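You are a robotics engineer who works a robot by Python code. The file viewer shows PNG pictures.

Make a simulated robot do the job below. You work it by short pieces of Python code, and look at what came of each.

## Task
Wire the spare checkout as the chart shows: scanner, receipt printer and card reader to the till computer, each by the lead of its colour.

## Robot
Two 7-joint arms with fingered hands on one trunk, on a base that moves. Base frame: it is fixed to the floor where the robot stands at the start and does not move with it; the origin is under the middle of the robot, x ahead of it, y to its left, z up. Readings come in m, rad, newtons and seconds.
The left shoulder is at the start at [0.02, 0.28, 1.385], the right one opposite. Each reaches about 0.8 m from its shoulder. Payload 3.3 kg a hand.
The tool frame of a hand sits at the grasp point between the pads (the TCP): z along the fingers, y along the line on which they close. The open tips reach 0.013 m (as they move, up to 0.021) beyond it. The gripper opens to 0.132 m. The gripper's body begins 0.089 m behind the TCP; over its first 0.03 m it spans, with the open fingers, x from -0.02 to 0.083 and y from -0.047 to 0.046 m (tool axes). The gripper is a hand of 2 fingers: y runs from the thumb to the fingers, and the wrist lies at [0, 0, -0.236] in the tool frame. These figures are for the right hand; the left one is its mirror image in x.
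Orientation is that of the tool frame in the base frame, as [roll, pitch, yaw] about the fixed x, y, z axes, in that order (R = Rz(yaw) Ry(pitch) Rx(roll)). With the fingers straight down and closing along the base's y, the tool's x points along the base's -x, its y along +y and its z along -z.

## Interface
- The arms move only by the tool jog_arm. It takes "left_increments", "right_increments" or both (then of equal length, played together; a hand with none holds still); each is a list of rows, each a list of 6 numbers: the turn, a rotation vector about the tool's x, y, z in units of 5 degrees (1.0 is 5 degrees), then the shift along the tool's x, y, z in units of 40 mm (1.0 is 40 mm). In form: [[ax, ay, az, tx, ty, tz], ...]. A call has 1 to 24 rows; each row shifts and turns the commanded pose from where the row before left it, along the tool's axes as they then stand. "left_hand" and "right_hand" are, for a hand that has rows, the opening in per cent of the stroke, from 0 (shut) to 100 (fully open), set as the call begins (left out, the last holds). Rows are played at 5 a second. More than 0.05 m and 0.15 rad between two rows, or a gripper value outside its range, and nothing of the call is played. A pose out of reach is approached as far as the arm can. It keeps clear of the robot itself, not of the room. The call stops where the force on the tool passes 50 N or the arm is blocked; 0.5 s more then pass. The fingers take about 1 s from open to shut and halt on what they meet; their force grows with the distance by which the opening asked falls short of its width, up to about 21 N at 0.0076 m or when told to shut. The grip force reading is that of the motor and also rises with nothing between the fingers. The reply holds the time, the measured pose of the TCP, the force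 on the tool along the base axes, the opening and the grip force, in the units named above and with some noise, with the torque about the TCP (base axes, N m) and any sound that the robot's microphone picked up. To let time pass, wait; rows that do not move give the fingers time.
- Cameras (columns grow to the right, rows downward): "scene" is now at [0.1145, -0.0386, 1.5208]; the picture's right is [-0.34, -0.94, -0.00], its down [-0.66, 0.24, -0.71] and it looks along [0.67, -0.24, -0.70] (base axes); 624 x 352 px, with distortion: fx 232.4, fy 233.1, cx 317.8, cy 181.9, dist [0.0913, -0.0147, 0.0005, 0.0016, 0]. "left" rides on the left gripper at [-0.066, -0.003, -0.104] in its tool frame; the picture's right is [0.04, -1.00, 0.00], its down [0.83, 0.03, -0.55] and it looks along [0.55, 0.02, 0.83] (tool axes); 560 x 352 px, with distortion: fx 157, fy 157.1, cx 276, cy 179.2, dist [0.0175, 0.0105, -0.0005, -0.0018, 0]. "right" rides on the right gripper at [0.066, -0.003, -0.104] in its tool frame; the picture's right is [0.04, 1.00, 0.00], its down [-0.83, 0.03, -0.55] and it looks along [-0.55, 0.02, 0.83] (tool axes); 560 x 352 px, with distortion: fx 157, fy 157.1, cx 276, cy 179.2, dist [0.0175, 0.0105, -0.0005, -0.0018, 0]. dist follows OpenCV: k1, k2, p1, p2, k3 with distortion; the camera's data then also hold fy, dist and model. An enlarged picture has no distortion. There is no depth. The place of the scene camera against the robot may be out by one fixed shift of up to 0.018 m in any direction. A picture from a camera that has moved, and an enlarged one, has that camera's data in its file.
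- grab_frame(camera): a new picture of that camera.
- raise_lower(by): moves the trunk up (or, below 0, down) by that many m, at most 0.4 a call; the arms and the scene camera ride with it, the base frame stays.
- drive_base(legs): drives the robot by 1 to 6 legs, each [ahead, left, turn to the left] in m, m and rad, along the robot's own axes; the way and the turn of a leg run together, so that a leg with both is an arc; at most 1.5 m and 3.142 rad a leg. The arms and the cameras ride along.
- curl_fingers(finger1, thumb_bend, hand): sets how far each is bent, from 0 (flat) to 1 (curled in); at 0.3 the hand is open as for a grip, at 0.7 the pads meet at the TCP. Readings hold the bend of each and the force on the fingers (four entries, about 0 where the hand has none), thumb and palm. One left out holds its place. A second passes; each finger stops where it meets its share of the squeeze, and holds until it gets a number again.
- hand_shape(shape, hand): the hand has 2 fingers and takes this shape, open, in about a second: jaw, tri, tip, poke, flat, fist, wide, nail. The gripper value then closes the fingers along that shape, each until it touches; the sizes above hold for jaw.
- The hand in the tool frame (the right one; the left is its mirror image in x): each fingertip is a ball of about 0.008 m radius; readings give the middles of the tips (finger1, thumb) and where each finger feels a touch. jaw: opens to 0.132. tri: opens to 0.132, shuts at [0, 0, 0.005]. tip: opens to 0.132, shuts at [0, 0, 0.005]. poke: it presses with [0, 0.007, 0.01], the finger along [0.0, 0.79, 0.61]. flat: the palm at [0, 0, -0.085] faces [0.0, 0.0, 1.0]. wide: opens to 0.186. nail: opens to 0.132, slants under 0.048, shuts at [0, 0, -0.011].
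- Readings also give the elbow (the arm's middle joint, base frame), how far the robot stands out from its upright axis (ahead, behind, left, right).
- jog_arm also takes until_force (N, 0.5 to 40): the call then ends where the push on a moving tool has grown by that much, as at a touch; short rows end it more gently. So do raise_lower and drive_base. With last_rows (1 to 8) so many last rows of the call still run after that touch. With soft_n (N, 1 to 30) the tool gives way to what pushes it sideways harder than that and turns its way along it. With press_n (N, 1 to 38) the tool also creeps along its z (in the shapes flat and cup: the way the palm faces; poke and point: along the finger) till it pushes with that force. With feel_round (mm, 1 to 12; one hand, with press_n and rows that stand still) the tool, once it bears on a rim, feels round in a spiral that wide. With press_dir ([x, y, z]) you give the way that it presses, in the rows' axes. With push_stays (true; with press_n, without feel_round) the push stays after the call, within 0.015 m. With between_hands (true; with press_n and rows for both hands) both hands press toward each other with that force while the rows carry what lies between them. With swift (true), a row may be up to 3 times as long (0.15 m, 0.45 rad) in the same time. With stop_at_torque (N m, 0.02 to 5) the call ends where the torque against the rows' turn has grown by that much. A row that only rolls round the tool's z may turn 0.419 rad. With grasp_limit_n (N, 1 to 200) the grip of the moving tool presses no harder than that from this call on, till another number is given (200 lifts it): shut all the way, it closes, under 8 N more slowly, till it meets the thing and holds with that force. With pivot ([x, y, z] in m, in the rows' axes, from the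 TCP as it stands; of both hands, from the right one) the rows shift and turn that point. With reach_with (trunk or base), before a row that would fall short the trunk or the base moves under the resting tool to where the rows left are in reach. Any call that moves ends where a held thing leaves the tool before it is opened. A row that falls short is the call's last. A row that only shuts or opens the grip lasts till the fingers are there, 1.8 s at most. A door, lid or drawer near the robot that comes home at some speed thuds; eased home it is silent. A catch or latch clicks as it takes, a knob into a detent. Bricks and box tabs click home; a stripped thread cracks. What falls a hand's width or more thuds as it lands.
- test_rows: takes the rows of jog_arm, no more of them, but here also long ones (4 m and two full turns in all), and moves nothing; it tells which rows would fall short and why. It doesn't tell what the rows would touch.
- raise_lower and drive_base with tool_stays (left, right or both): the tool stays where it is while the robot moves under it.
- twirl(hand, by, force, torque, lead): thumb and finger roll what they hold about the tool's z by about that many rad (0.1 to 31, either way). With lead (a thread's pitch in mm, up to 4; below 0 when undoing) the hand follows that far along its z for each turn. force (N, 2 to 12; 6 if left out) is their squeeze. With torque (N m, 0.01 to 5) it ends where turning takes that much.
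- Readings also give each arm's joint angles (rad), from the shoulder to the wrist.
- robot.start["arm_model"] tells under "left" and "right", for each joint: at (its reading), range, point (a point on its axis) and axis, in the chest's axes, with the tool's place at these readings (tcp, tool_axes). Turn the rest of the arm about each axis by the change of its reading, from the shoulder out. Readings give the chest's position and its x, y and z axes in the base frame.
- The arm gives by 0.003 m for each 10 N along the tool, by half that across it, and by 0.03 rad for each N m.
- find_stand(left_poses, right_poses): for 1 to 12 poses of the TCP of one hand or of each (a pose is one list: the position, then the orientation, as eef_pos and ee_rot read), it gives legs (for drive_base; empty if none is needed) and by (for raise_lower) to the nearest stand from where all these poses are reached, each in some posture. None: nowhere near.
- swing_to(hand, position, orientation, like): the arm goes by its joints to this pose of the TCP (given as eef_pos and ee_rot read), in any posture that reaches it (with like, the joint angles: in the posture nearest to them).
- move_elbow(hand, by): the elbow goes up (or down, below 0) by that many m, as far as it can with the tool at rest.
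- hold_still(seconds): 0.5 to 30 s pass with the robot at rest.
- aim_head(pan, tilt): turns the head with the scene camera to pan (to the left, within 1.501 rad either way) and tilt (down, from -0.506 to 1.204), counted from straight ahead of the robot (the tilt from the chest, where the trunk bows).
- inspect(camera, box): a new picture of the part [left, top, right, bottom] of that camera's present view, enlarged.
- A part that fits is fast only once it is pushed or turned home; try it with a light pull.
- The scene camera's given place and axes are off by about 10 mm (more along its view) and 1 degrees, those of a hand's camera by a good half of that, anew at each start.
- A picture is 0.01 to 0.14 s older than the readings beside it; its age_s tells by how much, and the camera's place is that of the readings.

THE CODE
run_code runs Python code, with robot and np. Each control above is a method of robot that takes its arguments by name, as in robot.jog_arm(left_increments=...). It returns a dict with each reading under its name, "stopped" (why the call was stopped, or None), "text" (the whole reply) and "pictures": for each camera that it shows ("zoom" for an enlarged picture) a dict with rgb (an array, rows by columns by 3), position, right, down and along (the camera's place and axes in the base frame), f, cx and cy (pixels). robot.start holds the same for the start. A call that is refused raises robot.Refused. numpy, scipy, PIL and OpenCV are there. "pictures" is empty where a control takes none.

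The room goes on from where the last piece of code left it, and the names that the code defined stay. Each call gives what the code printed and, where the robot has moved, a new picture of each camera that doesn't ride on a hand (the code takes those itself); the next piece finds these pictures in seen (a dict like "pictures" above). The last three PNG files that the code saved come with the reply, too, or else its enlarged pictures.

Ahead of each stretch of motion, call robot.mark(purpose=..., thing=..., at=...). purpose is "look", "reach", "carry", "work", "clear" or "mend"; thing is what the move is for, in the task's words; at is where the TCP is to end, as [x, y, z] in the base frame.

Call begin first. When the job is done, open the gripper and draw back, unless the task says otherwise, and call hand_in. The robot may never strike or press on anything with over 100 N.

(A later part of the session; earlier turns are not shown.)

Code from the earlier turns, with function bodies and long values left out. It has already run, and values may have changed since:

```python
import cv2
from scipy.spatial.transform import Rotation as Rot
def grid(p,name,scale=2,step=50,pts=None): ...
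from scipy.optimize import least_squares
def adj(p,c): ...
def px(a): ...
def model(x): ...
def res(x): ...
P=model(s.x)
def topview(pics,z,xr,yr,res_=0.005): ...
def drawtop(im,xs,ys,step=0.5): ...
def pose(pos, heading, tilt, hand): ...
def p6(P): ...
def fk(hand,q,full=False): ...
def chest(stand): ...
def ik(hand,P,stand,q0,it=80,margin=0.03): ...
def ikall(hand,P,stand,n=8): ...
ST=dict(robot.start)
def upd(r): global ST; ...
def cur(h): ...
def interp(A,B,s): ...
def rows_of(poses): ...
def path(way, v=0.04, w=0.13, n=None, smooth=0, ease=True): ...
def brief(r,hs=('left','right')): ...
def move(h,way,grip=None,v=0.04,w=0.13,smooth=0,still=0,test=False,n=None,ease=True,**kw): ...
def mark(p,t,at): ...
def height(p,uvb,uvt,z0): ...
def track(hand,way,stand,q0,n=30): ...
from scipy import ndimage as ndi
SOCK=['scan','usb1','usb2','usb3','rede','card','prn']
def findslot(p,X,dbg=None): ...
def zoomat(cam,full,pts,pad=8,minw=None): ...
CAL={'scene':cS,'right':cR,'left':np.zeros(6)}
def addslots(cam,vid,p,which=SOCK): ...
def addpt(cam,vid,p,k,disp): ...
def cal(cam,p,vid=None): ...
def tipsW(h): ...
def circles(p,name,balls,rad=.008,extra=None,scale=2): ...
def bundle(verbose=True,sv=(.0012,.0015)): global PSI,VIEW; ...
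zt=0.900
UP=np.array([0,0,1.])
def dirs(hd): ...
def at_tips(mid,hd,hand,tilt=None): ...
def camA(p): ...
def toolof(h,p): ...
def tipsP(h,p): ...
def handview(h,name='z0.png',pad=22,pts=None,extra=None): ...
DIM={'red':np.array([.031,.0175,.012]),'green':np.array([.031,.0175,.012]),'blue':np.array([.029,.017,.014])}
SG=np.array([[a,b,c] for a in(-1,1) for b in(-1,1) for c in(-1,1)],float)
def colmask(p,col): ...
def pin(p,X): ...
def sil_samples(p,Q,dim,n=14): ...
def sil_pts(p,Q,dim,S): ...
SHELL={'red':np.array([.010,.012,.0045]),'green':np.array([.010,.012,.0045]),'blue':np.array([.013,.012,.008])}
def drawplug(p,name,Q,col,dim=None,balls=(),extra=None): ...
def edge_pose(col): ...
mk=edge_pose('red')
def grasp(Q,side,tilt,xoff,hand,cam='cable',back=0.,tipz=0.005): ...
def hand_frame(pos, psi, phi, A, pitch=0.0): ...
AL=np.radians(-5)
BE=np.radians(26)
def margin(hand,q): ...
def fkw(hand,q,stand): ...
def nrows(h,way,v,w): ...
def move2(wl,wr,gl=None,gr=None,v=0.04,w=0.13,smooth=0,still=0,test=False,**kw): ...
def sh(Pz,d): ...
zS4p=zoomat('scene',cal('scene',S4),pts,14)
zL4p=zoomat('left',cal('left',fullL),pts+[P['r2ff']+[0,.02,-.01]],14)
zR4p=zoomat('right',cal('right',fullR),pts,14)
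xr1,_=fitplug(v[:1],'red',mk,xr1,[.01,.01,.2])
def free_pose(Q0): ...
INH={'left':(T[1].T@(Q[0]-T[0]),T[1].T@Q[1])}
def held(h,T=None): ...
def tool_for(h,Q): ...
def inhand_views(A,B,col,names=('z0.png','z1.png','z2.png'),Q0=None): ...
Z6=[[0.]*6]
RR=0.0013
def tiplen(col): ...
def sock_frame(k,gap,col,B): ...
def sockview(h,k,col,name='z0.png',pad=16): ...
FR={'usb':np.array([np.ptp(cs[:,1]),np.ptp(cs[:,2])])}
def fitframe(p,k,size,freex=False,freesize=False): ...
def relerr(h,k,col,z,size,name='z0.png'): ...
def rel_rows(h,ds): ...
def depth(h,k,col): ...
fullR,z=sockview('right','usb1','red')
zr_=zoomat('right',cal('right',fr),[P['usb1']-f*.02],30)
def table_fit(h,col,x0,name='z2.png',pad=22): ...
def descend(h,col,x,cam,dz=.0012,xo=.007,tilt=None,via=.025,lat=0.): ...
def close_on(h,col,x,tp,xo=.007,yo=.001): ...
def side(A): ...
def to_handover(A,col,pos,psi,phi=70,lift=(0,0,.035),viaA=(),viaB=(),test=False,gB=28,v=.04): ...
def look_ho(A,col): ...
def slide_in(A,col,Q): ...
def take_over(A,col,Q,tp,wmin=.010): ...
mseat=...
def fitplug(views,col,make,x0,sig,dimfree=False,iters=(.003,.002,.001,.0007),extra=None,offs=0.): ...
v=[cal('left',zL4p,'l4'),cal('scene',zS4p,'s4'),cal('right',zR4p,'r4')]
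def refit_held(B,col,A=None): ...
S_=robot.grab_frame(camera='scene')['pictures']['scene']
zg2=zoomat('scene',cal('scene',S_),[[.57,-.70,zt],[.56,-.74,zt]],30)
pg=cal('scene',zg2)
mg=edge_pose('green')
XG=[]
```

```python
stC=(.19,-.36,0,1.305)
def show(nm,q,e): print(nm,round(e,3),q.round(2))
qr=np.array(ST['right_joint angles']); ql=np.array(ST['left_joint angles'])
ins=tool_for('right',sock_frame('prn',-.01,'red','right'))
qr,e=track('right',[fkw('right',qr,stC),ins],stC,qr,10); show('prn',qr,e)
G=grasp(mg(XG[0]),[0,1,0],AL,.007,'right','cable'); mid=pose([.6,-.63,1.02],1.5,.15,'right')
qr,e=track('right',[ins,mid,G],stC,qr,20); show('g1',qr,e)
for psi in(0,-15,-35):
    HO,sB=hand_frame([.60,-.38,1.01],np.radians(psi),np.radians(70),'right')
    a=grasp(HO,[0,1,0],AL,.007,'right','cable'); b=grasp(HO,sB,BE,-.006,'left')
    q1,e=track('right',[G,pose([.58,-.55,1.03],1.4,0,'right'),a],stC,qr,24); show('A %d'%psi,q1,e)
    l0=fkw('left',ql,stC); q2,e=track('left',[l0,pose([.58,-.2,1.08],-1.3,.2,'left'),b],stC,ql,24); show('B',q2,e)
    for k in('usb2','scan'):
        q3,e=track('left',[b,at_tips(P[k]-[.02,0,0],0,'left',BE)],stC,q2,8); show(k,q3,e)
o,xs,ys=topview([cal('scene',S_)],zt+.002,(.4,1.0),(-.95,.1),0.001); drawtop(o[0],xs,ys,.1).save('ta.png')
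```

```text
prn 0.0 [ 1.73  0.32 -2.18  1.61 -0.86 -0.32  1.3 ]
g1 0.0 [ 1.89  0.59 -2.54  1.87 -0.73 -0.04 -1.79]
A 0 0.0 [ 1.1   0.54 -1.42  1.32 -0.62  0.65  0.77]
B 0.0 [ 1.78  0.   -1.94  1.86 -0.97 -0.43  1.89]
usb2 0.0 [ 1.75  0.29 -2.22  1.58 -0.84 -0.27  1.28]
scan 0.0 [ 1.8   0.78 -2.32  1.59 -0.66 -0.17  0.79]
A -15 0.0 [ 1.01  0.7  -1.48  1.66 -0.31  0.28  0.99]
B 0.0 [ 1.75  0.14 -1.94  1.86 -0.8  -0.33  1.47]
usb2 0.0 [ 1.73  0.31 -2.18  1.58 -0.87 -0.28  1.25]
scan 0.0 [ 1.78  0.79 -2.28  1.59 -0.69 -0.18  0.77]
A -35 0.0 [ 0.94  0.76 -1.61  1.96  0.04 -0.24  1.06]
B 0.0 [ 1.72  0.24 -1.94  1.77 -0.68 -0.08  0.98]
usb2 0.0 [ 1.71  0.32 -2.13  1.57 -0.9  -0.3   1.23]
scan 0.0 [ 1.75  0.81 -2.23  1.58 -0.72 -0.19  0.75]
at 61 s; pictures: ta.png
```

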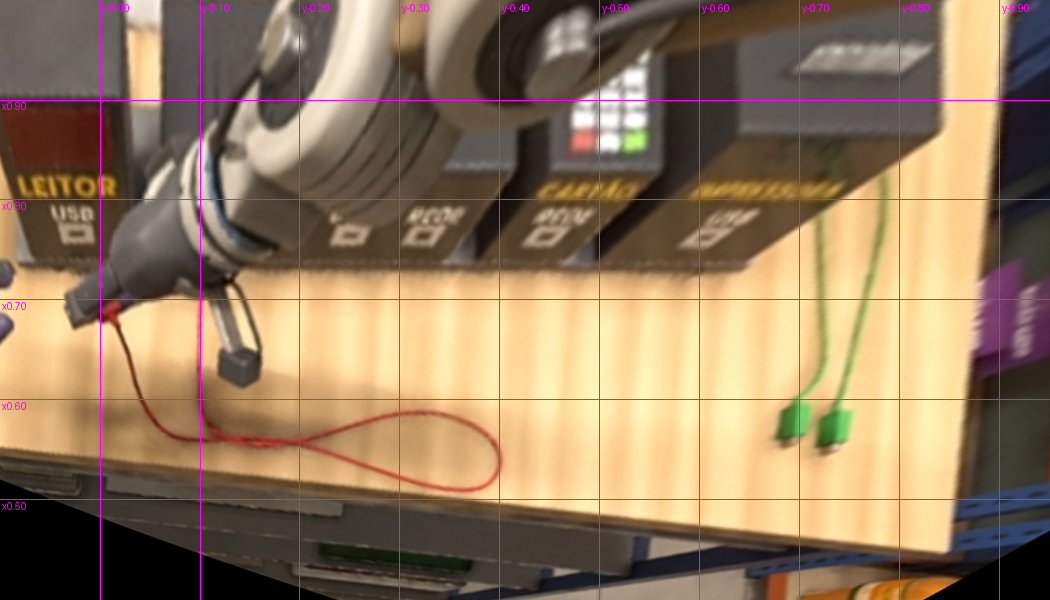

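```python
def base(): return np.array(ST['robot x, y, heading'])
def leg_to(x,y,h=None,frm=None):
    b=base() if frm is None else np.array(frm); d=Rot.from_euler('z',-b[2]).apply([x-b[0],y-b[1],0]); return [float(d[0]),float(d[1]),0. if h is None else float(h-b[2])]
pre=tool_for('right',sock_frame('prn',.008,'red','right'))
mark('carry','red plug to the printer',pre[0])
r=upd(robot.drive_base(legs=[leg_to(.188,-.36)])); brief(r)
waitL=pose([.59,-.22,1.09],np.radians(-25),BE,'left')
wl=[pose([.59,-.22,1.08],-1.4,.25,'left'),waitL]; wr=[sh(interp(cur('right'),pre,.7),[-.012,0,.005]),pre]
wl[0]=sh(interp(cur('left'),waitL,.5),[0,.01,.02])
move2(wl,wr,test=True,smooth=20)
r=move2(wl,wr,gl=28,smooth=20,still=2); brief(r); print(pre[0])
fullR,z=sockview('right','prn','red')
Q,tip,c,Rs,Rq=relerr('right','prn','red',z,FR['usb'])
```

```text
t 63.8 stopped None base [0.1877, -0.3642, -0.002] chest z 1.3031
left pos [0.5716, -0.2748, 1.0379] rot [-1.915, -0.028, -2.622] F [0.7, -0.1, 0.5] w 0.0276 gf 0.0 
   q [1.37, 0.969, -2.171, 2.18, 0.325, -0.187, -2.026] elbow [0.3903, 0.1422, 1.2495]
right pos [0.5856, -0.3534, 1.0132] rot [2.762, 0.45, -2.717] F [0.2, -0.6, -1.0] w 0.0148 gf 21.2 
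   q [1.775, 0.246, -1.986, 1.859, -0.635, -0.157, 1.051] elbow [0.4905, -0.6907, 1.3463]
  NOTE ['right_touch: [[-0.0002, 0.0102, 0.0046], [0.0001, -0.0079, 0.0042]]']
18 rows: every row is in reach
left fingertips at the last pose, as now bent (base frame): [[0.582, -0.24, 1.085], [0.601, -0.201, 1.085]]
right fingertips at the last pose, as now bent (base frame): [[0.684, -0.539, 0.948], [0.683, -0.568, 0.948]]
t 68.2 stopped None base [0.1878, -0.3639, -0.002] chest z 1.3038
left pos [0.5882, -0.2212, 1.0895] rot [3.141, -0.451, -0.442] F [0.4, 0.0, -0.2] w 0.0372 gf 0.1 
   q [2.239, 0.414, -2.131, 2.229, -0.885, -0.119, 1.312] elbow [0.4388, 0.0124, 1.4641]
right pos [0.6823, -0.5556, 0.9526] rot [3.122, 0.47, 3.098] F [-0.9, -0.4, 0.0] w 0.0147 gf 21.5 
   q [1.742, 0.33, -2.162, 1.702, -0.911, -0.372, 1.367] elbow [0.4869, -0.7149, 1.3369]
  NOTE ['left_mean force: [-0.1, 0.04, 0.05]', 'right_mean force: [0.06, -0.05, -0.06]', 'right_touch: [[-0.0001, 0.0099, 0.006], [0.0003, -0.0077, 0.0038]]', "left joints allow a turn about the tool's z of: [4.363, -1.745]", "right joints allow a turn about the tool's z of: [1.92, -4.538]"]
[ 0.6818 -0.5541  0.9527]
fit [ 0.0001 -0.      0.     -0.0006 -0.0017 -0.0034] dim  pts [77] med mm 0.048 
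frame prn [0.     0.0004 0.     0.0027 0.0303 0.0226] n 81 med 0.054
tip rel. slot mm [-8.2892 -1.3343 -0.1154] roll,pitch,yaw deg [-0.3755 -0.2514 -0.341 ]
at 68 s; pictures: scene, z0.png
```

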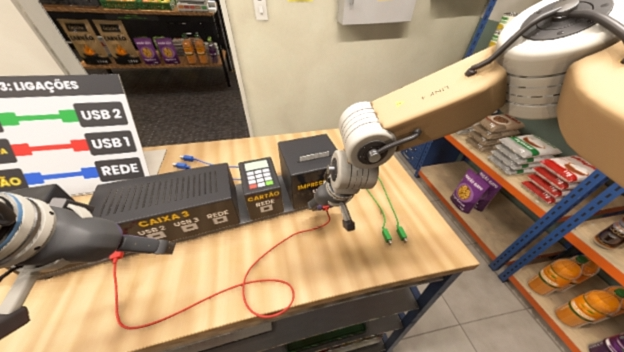

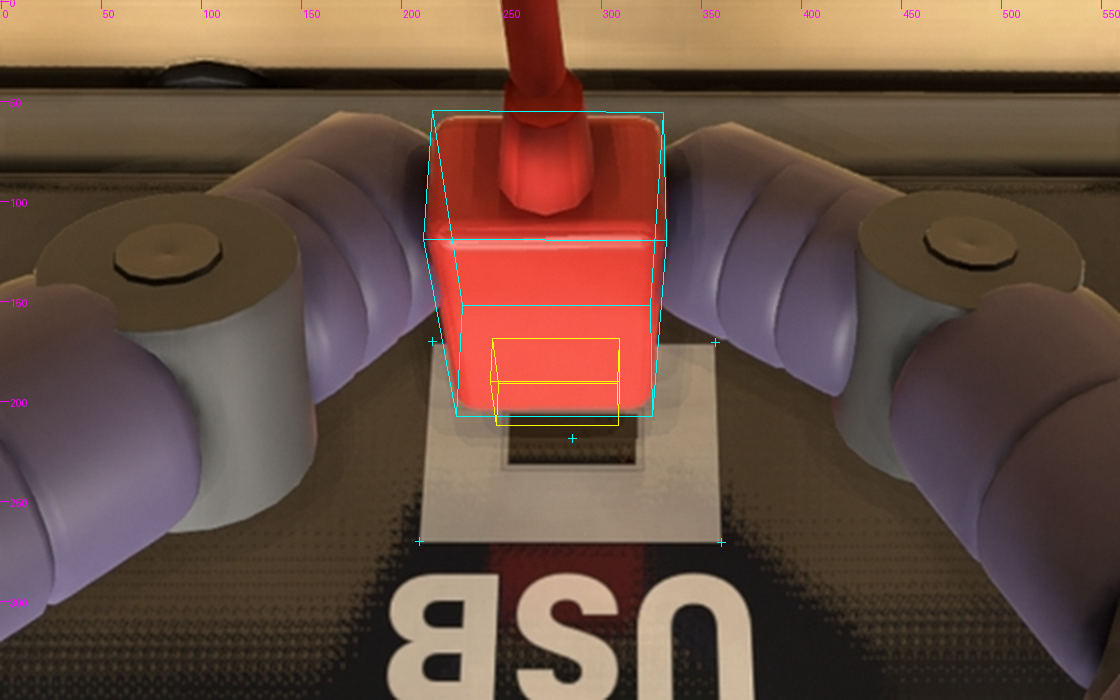

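```python
def plug_in(h,k,col,z,Q,tip,c,Rs,size,what):
    T=toolof(h,z); INH[h]=(T[1].T@(Q[0]-T[0]),T[1].T@Q[1]); f=Rs[:,0]; e=Rs.T@(tip-c); corr=-(Rs[:,1]*e[1]+Rs[:,2]*e[2]); gap=-e[0]; L=SHELL[col][0]
    p0=cur(h)[0]; dep=lambda:((cur(h)[0]-p0)@f-gap)*1e3
    mark('work',what,p0+f*(gap+L)+corr)
    n=int(np.ceil((gap+L-.003)/.002))
    r=upd(robot.jog_arm(**{h+'_increments':rel_rows(h,[f*.002+corr]+[f*.002]*n)},until_force=7)); brief(r,[h]); print('depth mm',dep())
    if dep()<1.5: print('NOT ENTERED'); return False
    r=upd(robot.jog_arm(**{h+'_increments':rel_rows(h,[f*.0015]*int(np.ceil((L-dep()/1e3+.009)/.0015)))},until_force=17)); brief(r,[h]); print('depth mm',dep())
    return True
ok=plug_in('right','prn','red',z,Q,tip,c,Rs,FR['usb'],'red plug into the printer')
fullR,z=sockview('right','prn','red'); Q,tip,c,Rs,Rq=relerr('right','prn','red',z,FR['usb'])
```

```text
t 70.7 stopped stopped in row 9 (right hand): the force on the tool changed by as much as was asked; the commanded pose now lies on the row's line, as far along as the tool got base [0.1878, -0.3639, -0.002] chest z 1.3038
right pos [0.6957, -0.5527, 0.951] rot [3.122, 0.47, 3.098] F [-0.1, -0.3, -0.1] w 0.0137 gf 20.7 
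   q [1.731, 0.314, -2.155, 1.634, -0.899, -0.342, 1.325] elbow [0.4904, -0.7132, 1.3349]
  NOTE ['right_touch: [[0.0005, 0.0097, 0.0048], [0.0004, -0.0081, 0.0042]]', "right joints allow a turn about the tool's z of: [1.92, -4.538]", "stopped in row 9 (right hand): the force on the tool changed by as much as was asked; the commanded pose now lies on the row's line, as far along as the tool got"]
depth mm 5.090471423476647
t 73.6 stopped stopped in row 10 (right hand): the force on the tool changed by as much as was asked; the commanded pose now lies on the row's line, as far along as the tool got base [0.1879, -0.3639, -0.002] chest z 1.3038
right pos [0.7023, -0.5544, 0.9522] rot [3.124, 0.457, 3.108] F [-5.5, -0.3, 0.9] w 0.0137 gf 20.4 
   q [1.724, 0.309, -2.149, 1.587, -0.895, -0.305, 1.285] elbow [0.4903, -0.7141, 1.3331]
  NOTE ['right_touch: [[0.0, 0.0104, 0.0046], [0.0002, -0.0085, 0.0041]]', "right joints allow a turn about the tool's z of: [1.92, -4.538]", 'heard: snap', "stopped in row 10 (right hand): the force on the tool changed by as much as was asked; the commanded pose now lies on the row's line, as far along as the tool got"]
depth mm 11.702044818486666
fit [-0.0009 -0.0002  0.0002 -0.0075 -0.0309  0.0019] dim  pts [77] med mm 0.046 
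frame prn [-0.      0.0007 -0.0005 -0.0009  0.0305  0.0226] n 60 med 0.028
tip rel. slot mm [9.1603 0.4182 0.6696] roll,pitch,yaw deg [-0.6884 -1.3273  0.321 ]
at 74 s; pictures: scene, z0.png
```

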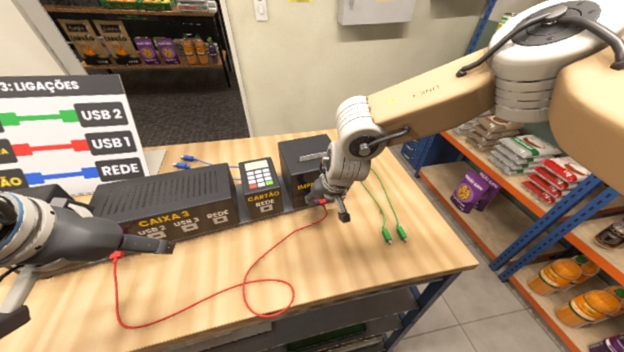

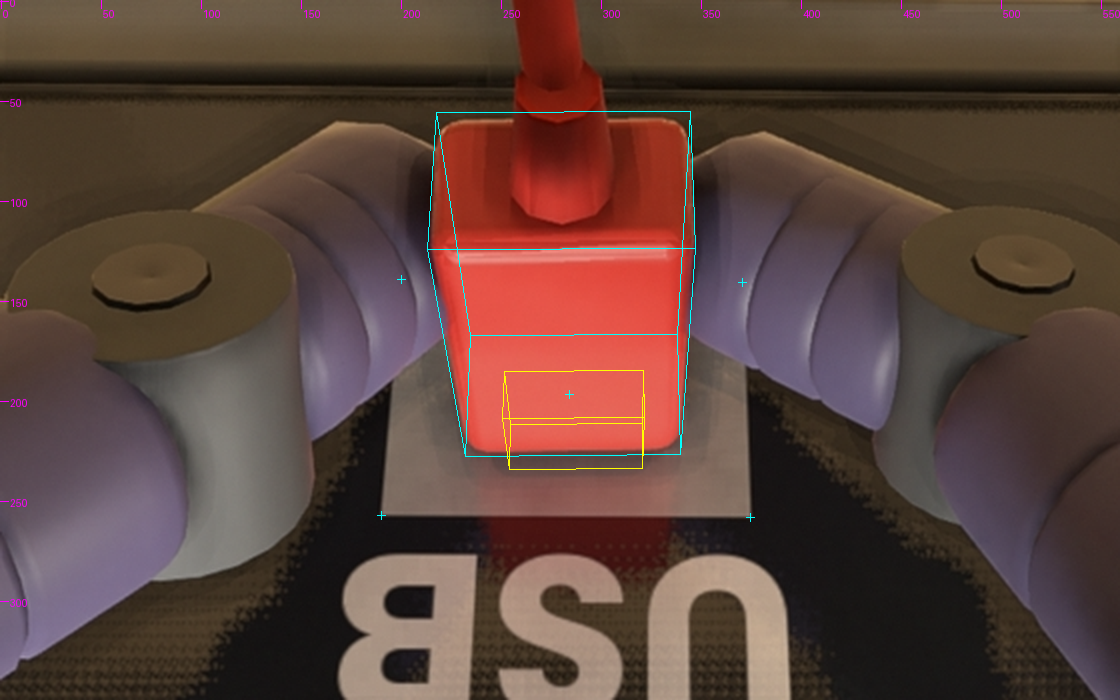

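```python
def pull_check(h,k,col,size,target=4.):
    f,l=dirs(PSI); F=np.array(ST[h+'_contact_force'])@f; d=max(.002,(target-F)/1900); n=max(2,int(np.ceil(d/.002)))
    mark('work',col+' plug (light pull)',cur(h)[0]-f*.002)
    r=upd(robot.jog_arm(**{h+'_increments':rel_rows(h,[-f*d/n]*n)+Z6*2})); brief(r,[h]); F=np.array(r[h+'_mean force'])@f
    _,z=sockview(h,k,col); Q,tip,c,Rs,Rq=relerr(h,k,col,z,size); return F,(tip-c)@f
def let_go(h,col,way,F,grip=28,other=None,**kw):
    f,l=dirs(PSI); mark('clear',col+' plug',cur(h)[0]-cur(h)[1][:,2]*.045)
    r=upd(robot.jog_arm(**{h+'_increments':rel_rows(h,[f*max(F,0)/2200]),h+'_hand':grip}))
    c0=cur(h); return [sh(c0,-c0[1][:,2]*.045)]+list(way)
F,dp=pull_check('right','prn','red',FR['usb']); print(F,dp)
assert F>2 and dp>.008
G=grasp(mg(XG[0]),[0,1,0],AL,.007,'right','cable'); preG=sh(G,[.006,0,.06])
w=let_go('right','red',[pose([.61,-.61,1.02],1.0,.25,'right'),pose([.58,-.66,1.0],2.1,.05,'right'),preG],F)
move('right',w,test=True,smooth=15)
mark('reach','green plug',preG[0])
r=move('right',w,smooth=15,w=.14,still=1); brief(r,['right'])
XG[0]=table_fit('right','green',XG[0],'z1.png',pad=40); XG[1]=table_fit('right','green',XG[1],'z2.png',pad=30)
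```

```text
t 74.7 stopped None base [0.1878, -0.3639, -0.002] chest z 1.3047
right pos [0.7004, -0.5545, 0.953] rot [3.12, 0.471, 3.094] F [3.5, -0.5, 0.7] w 0.0137 gf 21.2 
   q [1.726, 0.318, -2.145, 1.614, -0.897, -0.337, 1.307] elbow [0.4893, -0.7131, 1.3311]
  NOTE ['left_mean force: [-0.02, 0.12, 0.15]', 'right_mean force: [3.3, 0.27, 1.22]', 'right_touch: [[-0.0002, 0.0102, 0.0054], [-0.0003, -0.0084, 0.0047]]', "right joints allow a turn about the tool's z of: [1.92, -4.538]"]
fit [-0.0001 -0.0002 -0.0001 -0.0081 -0.0107  0.0058] dim  pts [77] med mm 0.039 
frame prn [ 0.     -0.0003  0.      0.0025  0.0304  0.0226] n 60 med 0.043
tip rel. slot mm [11.0637  0.1944 -0.0578] roll,pitch,yaw deg [-0.6235 -0.9142 -0.1293]
3.298058352337145 0.011063694136245077
26 rows: every row is in reach
right fingertips at the last pose, as now bent (base frame): [[0.57, -0.705, 0.969], [0.579, -0.654, 0.97]]
t 81.8 stopped None base [0.1878, -0.3639, -0.002] chest z 1.2997
right pos [0.574, -0.6801, 0.9749] rot [3.141, -0.09, -0.187] F [0.5, -0.1, -0.1] w 0.0379 gf 0.0 
   q [1.908, 0.724, -2.178, 1.918, -1.108, 0.016, -1.819] elbow [0.4312, -0.8209, 1.3636]
  NOTE ["right joints allow a turn about the tool's z of: [4.887, -1.222]"]
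fit [ 0.5761 -0.6818  2.9664] dim  pts [67] med mm 0.103 
fit [ 0.5694 -0.7215  2.9821] dim  pts [70] med mm 0.069
at 82 s; pictures: scene, z0.png, z1.png, z2.png
```

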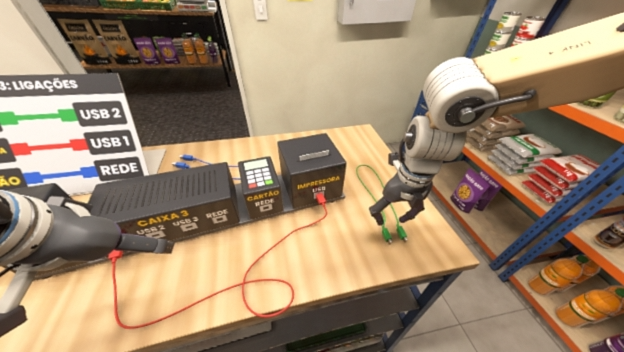

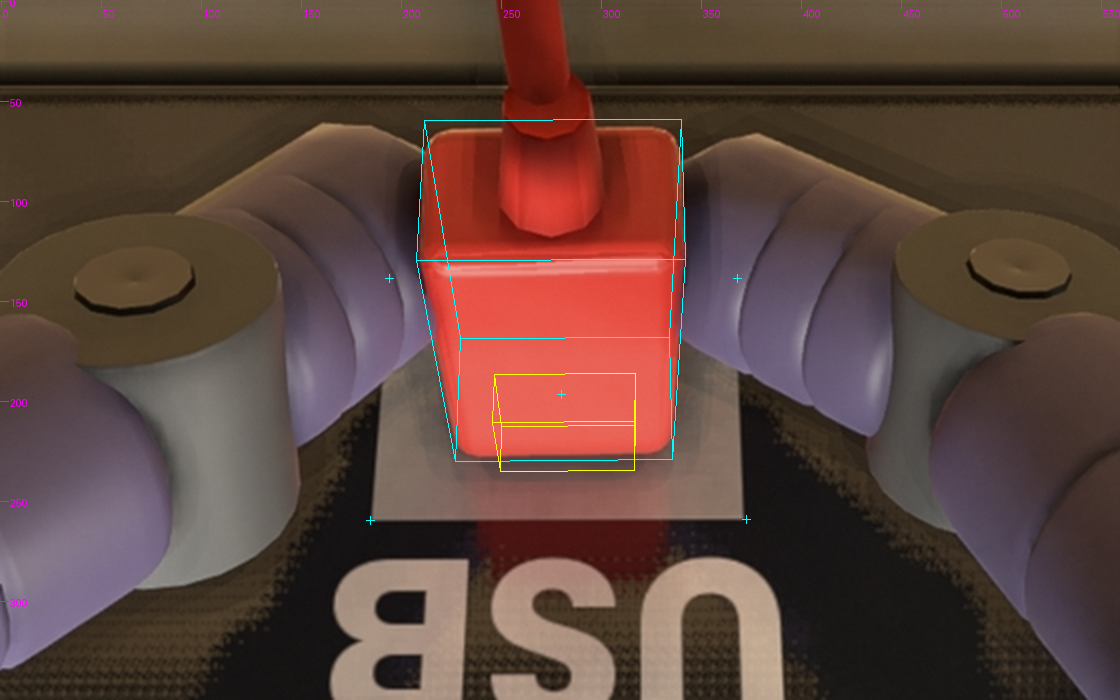

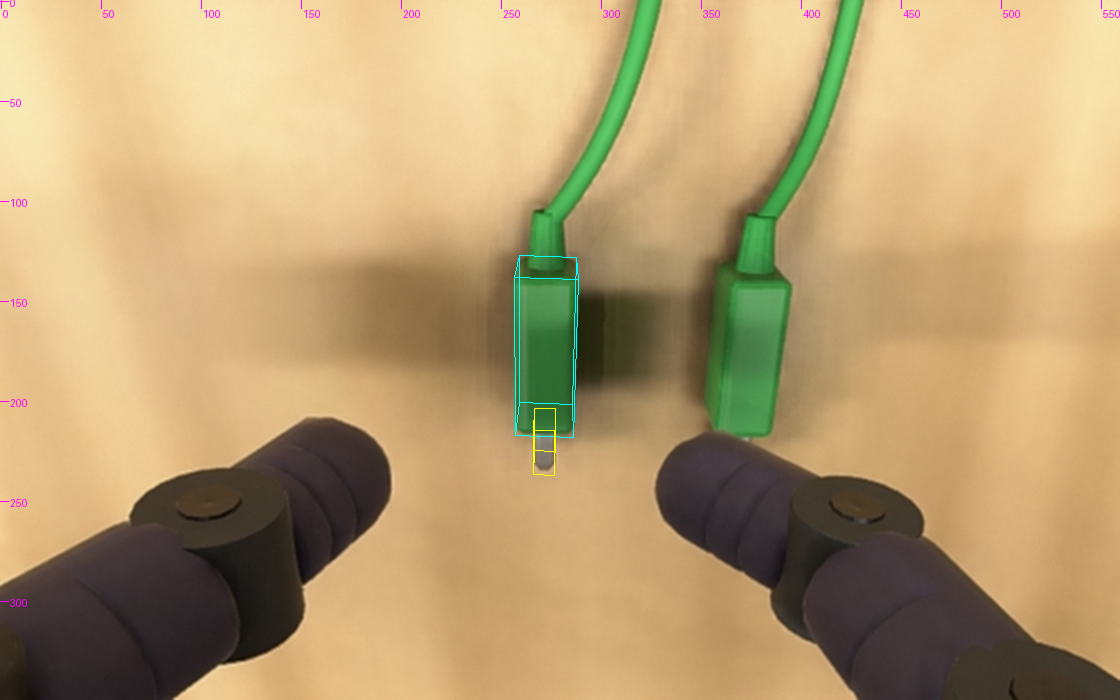

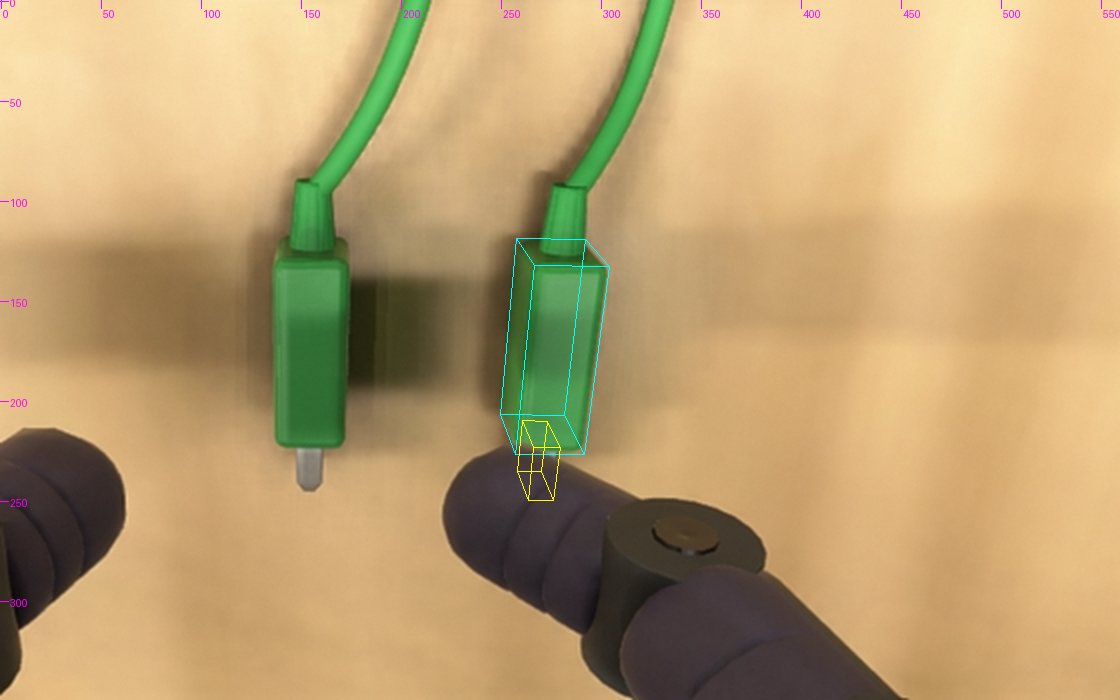

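```python
def descend(h,col,x,cam,dz=.002,xo=.007,tilt=None,via=.025,lat=0.,grip=None):
    m=edge_pose(col); f,l=dirs(x[2])
    G=sh(grasp(m(x),[0,1,0],AL if tilt is None else tilt,xo,h,cam),UP*dz+l*lat)
    mark('reach',col+' plug',G[0])
    r=move(h,[sh(G,UP*via),G],grip=grip,v=.02,smooth=10,still=1); brief(r,[h]); print(G[0])
    _,z=handview(h,None,pad=25); x,_=fitplug([cal(h,z)],col,m,x,[.01,.01,.2]); t=tipsP(h,z); Q=m(x)
    tp=[Q[1].T@(a-Q[0]) for a in t]; print('tips in plug frame',tp); drawplug(cal(h,z),'z0.png',Q,col,balls=t)
    return x,np.mean(tp,0)
def close_on(h,col,x,tp,xo=.007,yo=.002):
    m=edge_pose(col); Q=m(x); d=Q[1]@((np.array([xo,yo,0])-tp)*[1,1,.5])
    if np.linalg.norm(d)<.002: d=d*0
    G=sh(cur(h),d); mark('reach',col+' plug',G[0])
    r=upd(robot.jog_arm(**{h+'_increments':rel_rows(h,[d])+Z6*3,h+'_hand':0},grasp_limit_n=14)); brief(r,[h]); print(r[h+'_finger forces'],r[h+'_fingertips'])
    _,z=handview(h,None,pad=25); x,_=fitplug([cal(h,z)],col,m,x,[.01,.01,.2]); Q=m(x); T=toolof(h,z)
    INH[h]=(T[1].T@(Q[0]-T[0]),T[1].T@Q[1]); print(INH[h],[Q[1].T@(a-Q[0]) for a in tipsP(h,z)]); drawplug(cal(h,z),'z1.png',Q,col,balls=tipsP(h,z))
    return x
XG[0],tp=descend('right','green',XG[0],'cable',dz=.0025,lat=-.0022,grip=17)
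assert abs(tp[2])<.005 and abs(tp[0]-.007)<.005 and abs(tp[1]-.002)<.004
XG[0]=close_on('right','green',XG[0],tp)
S_=robot.grab_frame(camera='scene')['pictures']['scene']; o,xs,ys=topview([cal('scene',S_)],zt+.002,(.4,1.25),(-.95,.1),0.001); drawtop(o[0],xs,ys,.1).save('ta.png')
```

```text
t 83.3 stopped None base [0.1878, -0.3639, -0.002] chest z 1.3062
right pos [0.5706, -0.6773, 0.9166] rot [3.14, -0.087, -0.181] F [0.4, 0.2, -0.4] w 0.0217 gf 0.0 
   q [1.698, 0.716, -2.147, 1.838, -1.04, -0.124, -1.885] elbow [0.4421, -0.8193, 1.3232]
  NOTE ["right joints allow a turn about the tool's z of: [5.061, -1.222]"]
[ 0.5692 -0.6783  0.9165]
fit [ 0.5763 -0.6781  2.9159] dim  pts [54] med mm 0.083 
tips in plug frame [array([ 0.0068,  0.0008, -0.0216]), array([0.0094, 0.0015, 0.0182])]
t 84.9 stopped None base [0.1878, -0.3639, -0.002] chest z 1.3062
right pos [0.5706, -0.6773, 0.9166] rot [3.14, -0.087, -0.181] F [-0.2, -0.1, 0.9] w 0.0083 gf 14.1 
   q [1.698, 0.717, -2.147, 1.84, -1.04, -0.124, -1.885] elbow [0.4421, -0.8193, 1.3232]
  NOTE ['left_mean force: [-0.2, 0.05, 0.04]', 'right_mean force: [-0.13, -0.09, 0.14]', 'right_touch: [[0.0, 0.0059, 0.0039], [0.0, -0.0052, 0.0047]]', "right joints allow a turn about the tool's z of: [5.061, -1.222]"]
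[13.3, 0.0, 0.0, 0.1, 13.1, 0.1] [[0.0003, 0.0103, 0.0049], [0.0, -0.0119, 0.0038]]
fit [ 0.5753 -0.6783  2.9432] dim  pts [38] med mm 0.065 
(array([ 0.0072, -0.0019,  0.0074]), array([[-0.9961,  0.0858,  0.0182],
       [-0.0183, -0.0003, -0.9998],
       [-0.0858, -0.9963,  0.0019]])) [array([ 0.0068,  0.0019, -0.0123]), array([0.0076, 0.0029, 0.0099])]
at 85 s; pictures: scene, z0.png, z1.png, ta.png
```

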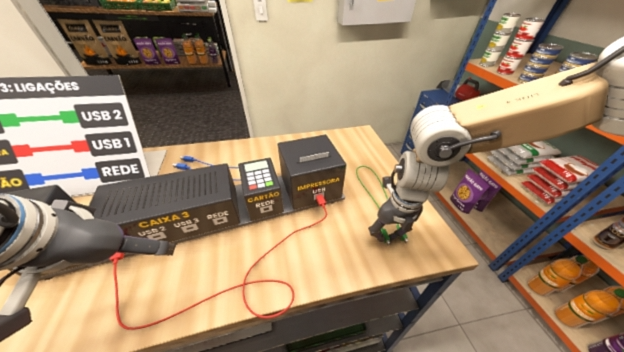

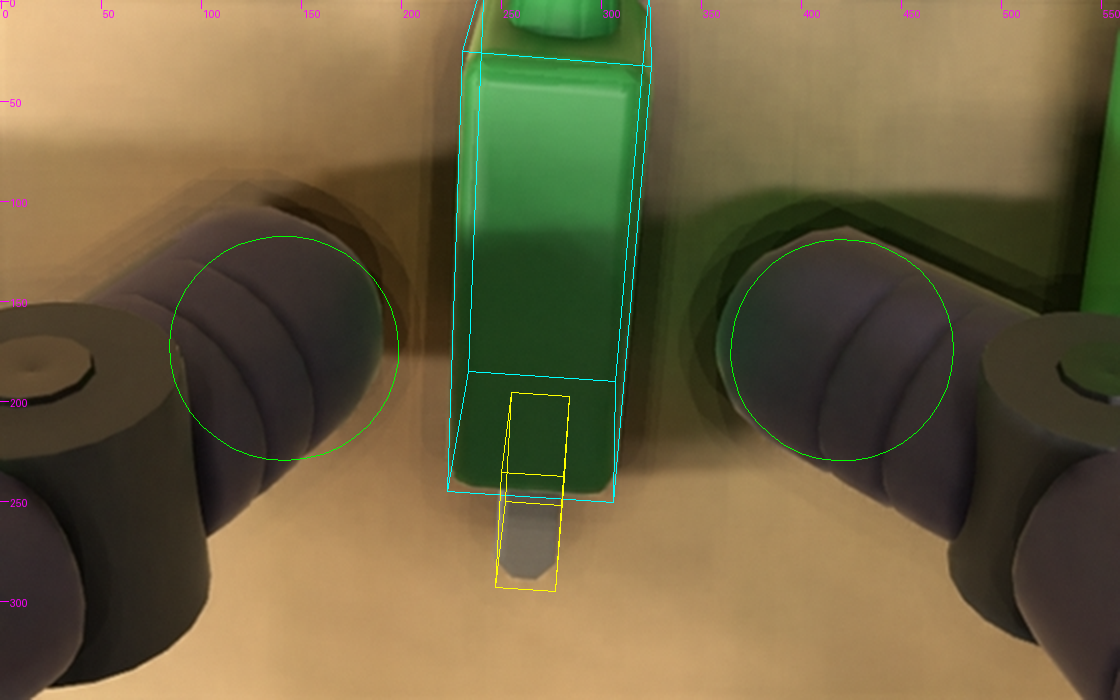

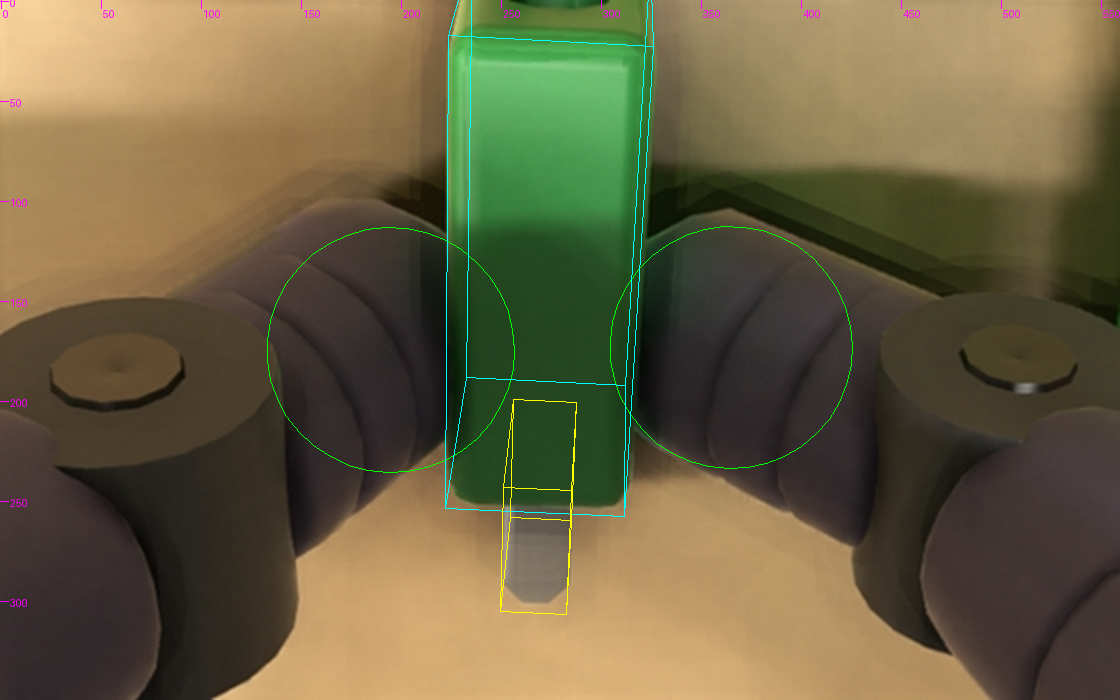

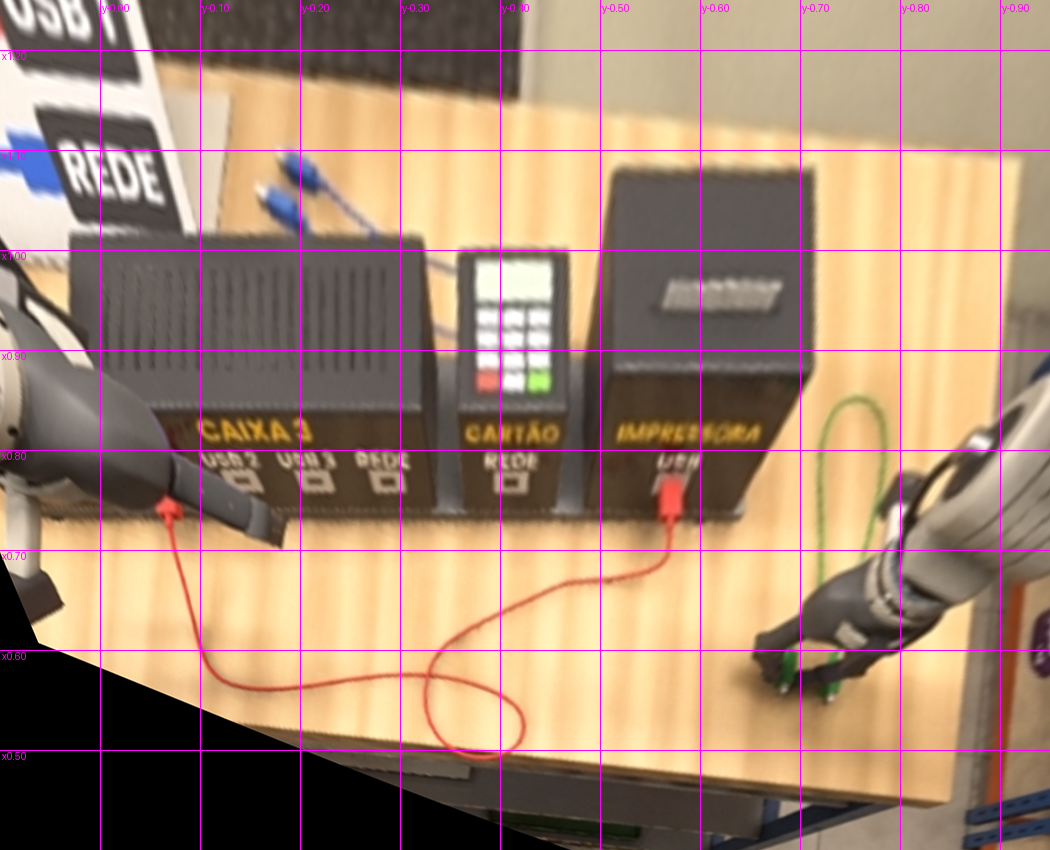

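```python
def held_pose(h,pos,psi,phi): return tool_for(h,hand_frame(pos,np.radians(psi),np.radians(phi),h)[0])
via=[held_pose('right',[.555,-.58,1.01],90,10),held_pose('right',[.57,-.46,1.02],25,45)]
to_handover('right','green',[.60,-.37,1.01],-15,viaA=via,test=True)
to_handover('right','green',[.60,-.37,1.01],-15,viaA=via)
Q,tp=look_ho('right','green')
```

```text
24 rows: every row is in reach
left fingertips at the last pose, as now bent (base frame): [[0.571, -0.37, 1.062], [0.584, -0.321, 1.043]]
right fingertips at the last pose, as now bent (base frame): [[0.603, -0.37, 1.022], [0.602, -0.379, 1.001]]
t 93.2 stopped None base [0.1878, -0.3639, -0.002] chest z 1.3032
left pos [0.5756, -0.3433, 1.0565] rot [2.759, -0.422, -0.1] F [-0.5, 0.8, -0.1] w 0.0372 gf 0.1 
   q [2.002, 0.243, -2.021, 2.091, -0.744, -0.264, 1.614] elbow [0.4778, -0.0399, 1.4123]
right pos [0.6016, -0.3796, 1.0138] rot [1.919, -0.015, 2.977] F [0.2, -0.1, 0.4] w 0.0083 gf 14.0 
   q [0.867, 0.644, -1.189, 1.67, -0.541, 0.211, 0.876] elbow [0.4039, -0.8001, 1.149]
  NOTE ['right_touch: [[0.0002, 0.0054, 0.0046], [0.0005, -0.0053, 0.0039]]', "left joints allow a turn about the tool's z of: [4.712, -1.396]", "right joints allow a turn about the tool's z of: [2.443, -4.363]"]
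[ 0.606  -0.3774  1.0142] [ 0.5753 -0.3459  1.0565]
fit [ 0.0004 -0.0014  0.0001 -0.0122  0.0168  0.0149] dim  pts [43, 42] med mm 0.079 
B tips in plug frame [array([-0.0234,  0.0228, -0.0489]), array([-0.0236, -0.031 , -0.0506])]
at 93 s; pictures: scene, z0.png, z1.png
```

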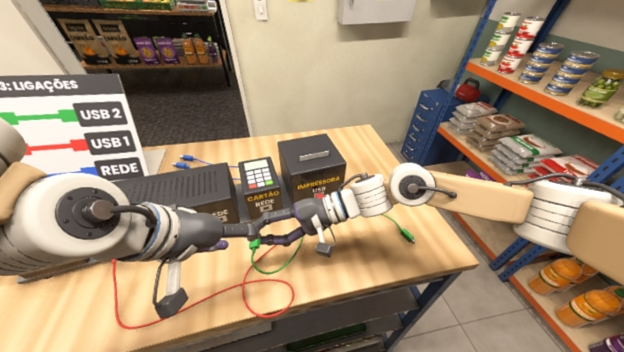

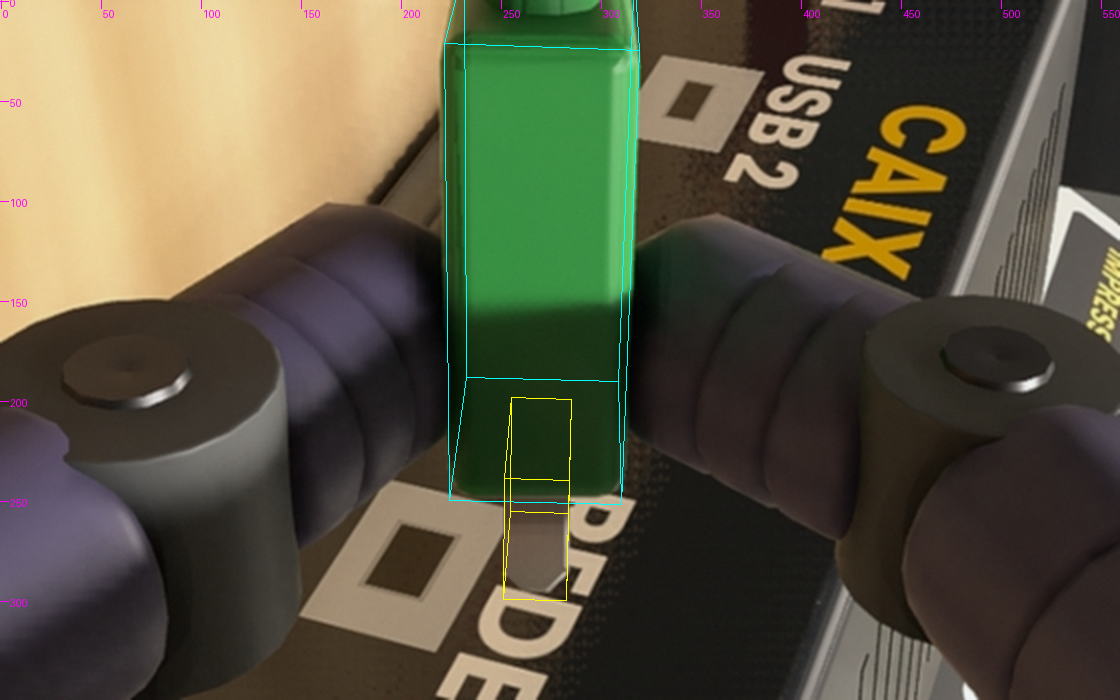

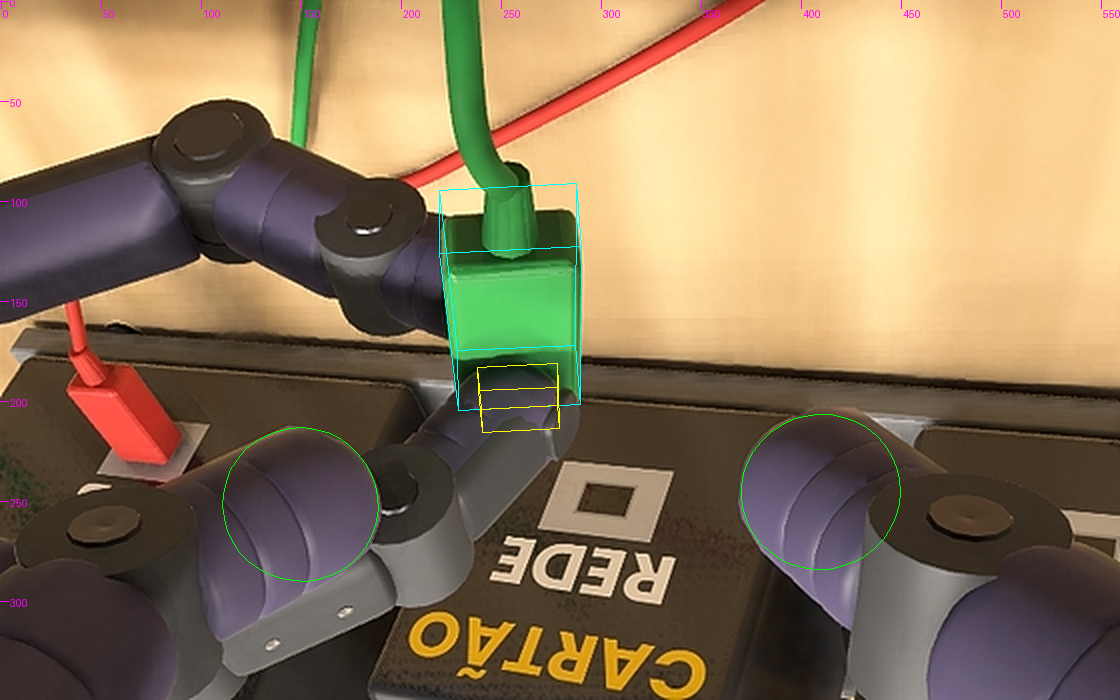

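```python
fl=robot.grab_frame(camera='left')['pictures']['left']; fr=robot.grab_frame(camera='right')['pictures']['right']
for k in ['card','rede','usb3','usb2','scan']:
    addslots('left','l5',zoomat('left',cal('left',fl),[P[k]],30),[k])
for k in ['rede','usb2']:
    addslots('right','r5',zoomat('right',cal('right',fr),[P[k]],30),[k])
grid(cal('left',fl),'l.png',pts=[P[k] for k in SOCK])
bundle(False); print(CAL,[P[k] for k in SOCK],VIEW[('left','l5')],VIEW[('right','r5')])
Q,tp=look_ho('right','green')
```

```text
left l5 [('card', [2.6, 1.3])]
left l5 []
left l5 [('usb3', [2.5, 5.9])]
left l5 [('usb2', [2.3, 8.2])]
left l5 []
right r5 [('rede', [-3.0, -4.8])]
right r5 [('usb2', [-1.4, -4.9])]
cost 27.0 n 88 psi -0.006 sd [0.0025 0.0005 0.0005 0.0004 0.0004]
{'scene': array([-0.0096,  0.009 ,  0.0226,  0.0124,  0.0041, -0.0215]), 'right': array([ 0.0053, -0.0018,  0.0028, -0.0042,  0.0088,  0.0027]), 'left': array([-0.004 ,  0.0028, -0.006 ,  0.0005, -0.0001, -0.0047])} [array([0.7274, 0.016 , 0.9491]), array([ 0.7267, -0.1001,  0.9491]), array([ 0.7263, -0.1662,  0.9491]), array([ 0.7259, -0.2323,  0.9491]), array([ 0.7255, -0.2983,  0.9491]), array([ 0.7248, -0.4093,  0.9491]), array([ 0.7239, -0.5544,  0.9491])] [-0.     -0.0001 -0.      0.0001  0.     -0.0005] [ 0.0003  0.0004  0.0002 -0.0015  0.0003 -0.0003]
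fit [ 0.0003 -0.0011 -0.0004 -0.0216  0.021   0.0105] dim  pts [41, 46] med mm 0.075 
B tips in plug frame [array([-0.0233,  0.0229, -0.0483]), array([-0.0232, -0.0309, -0.0504])]
at 93 s; pictures: l.png, z0.png, z1.png
```

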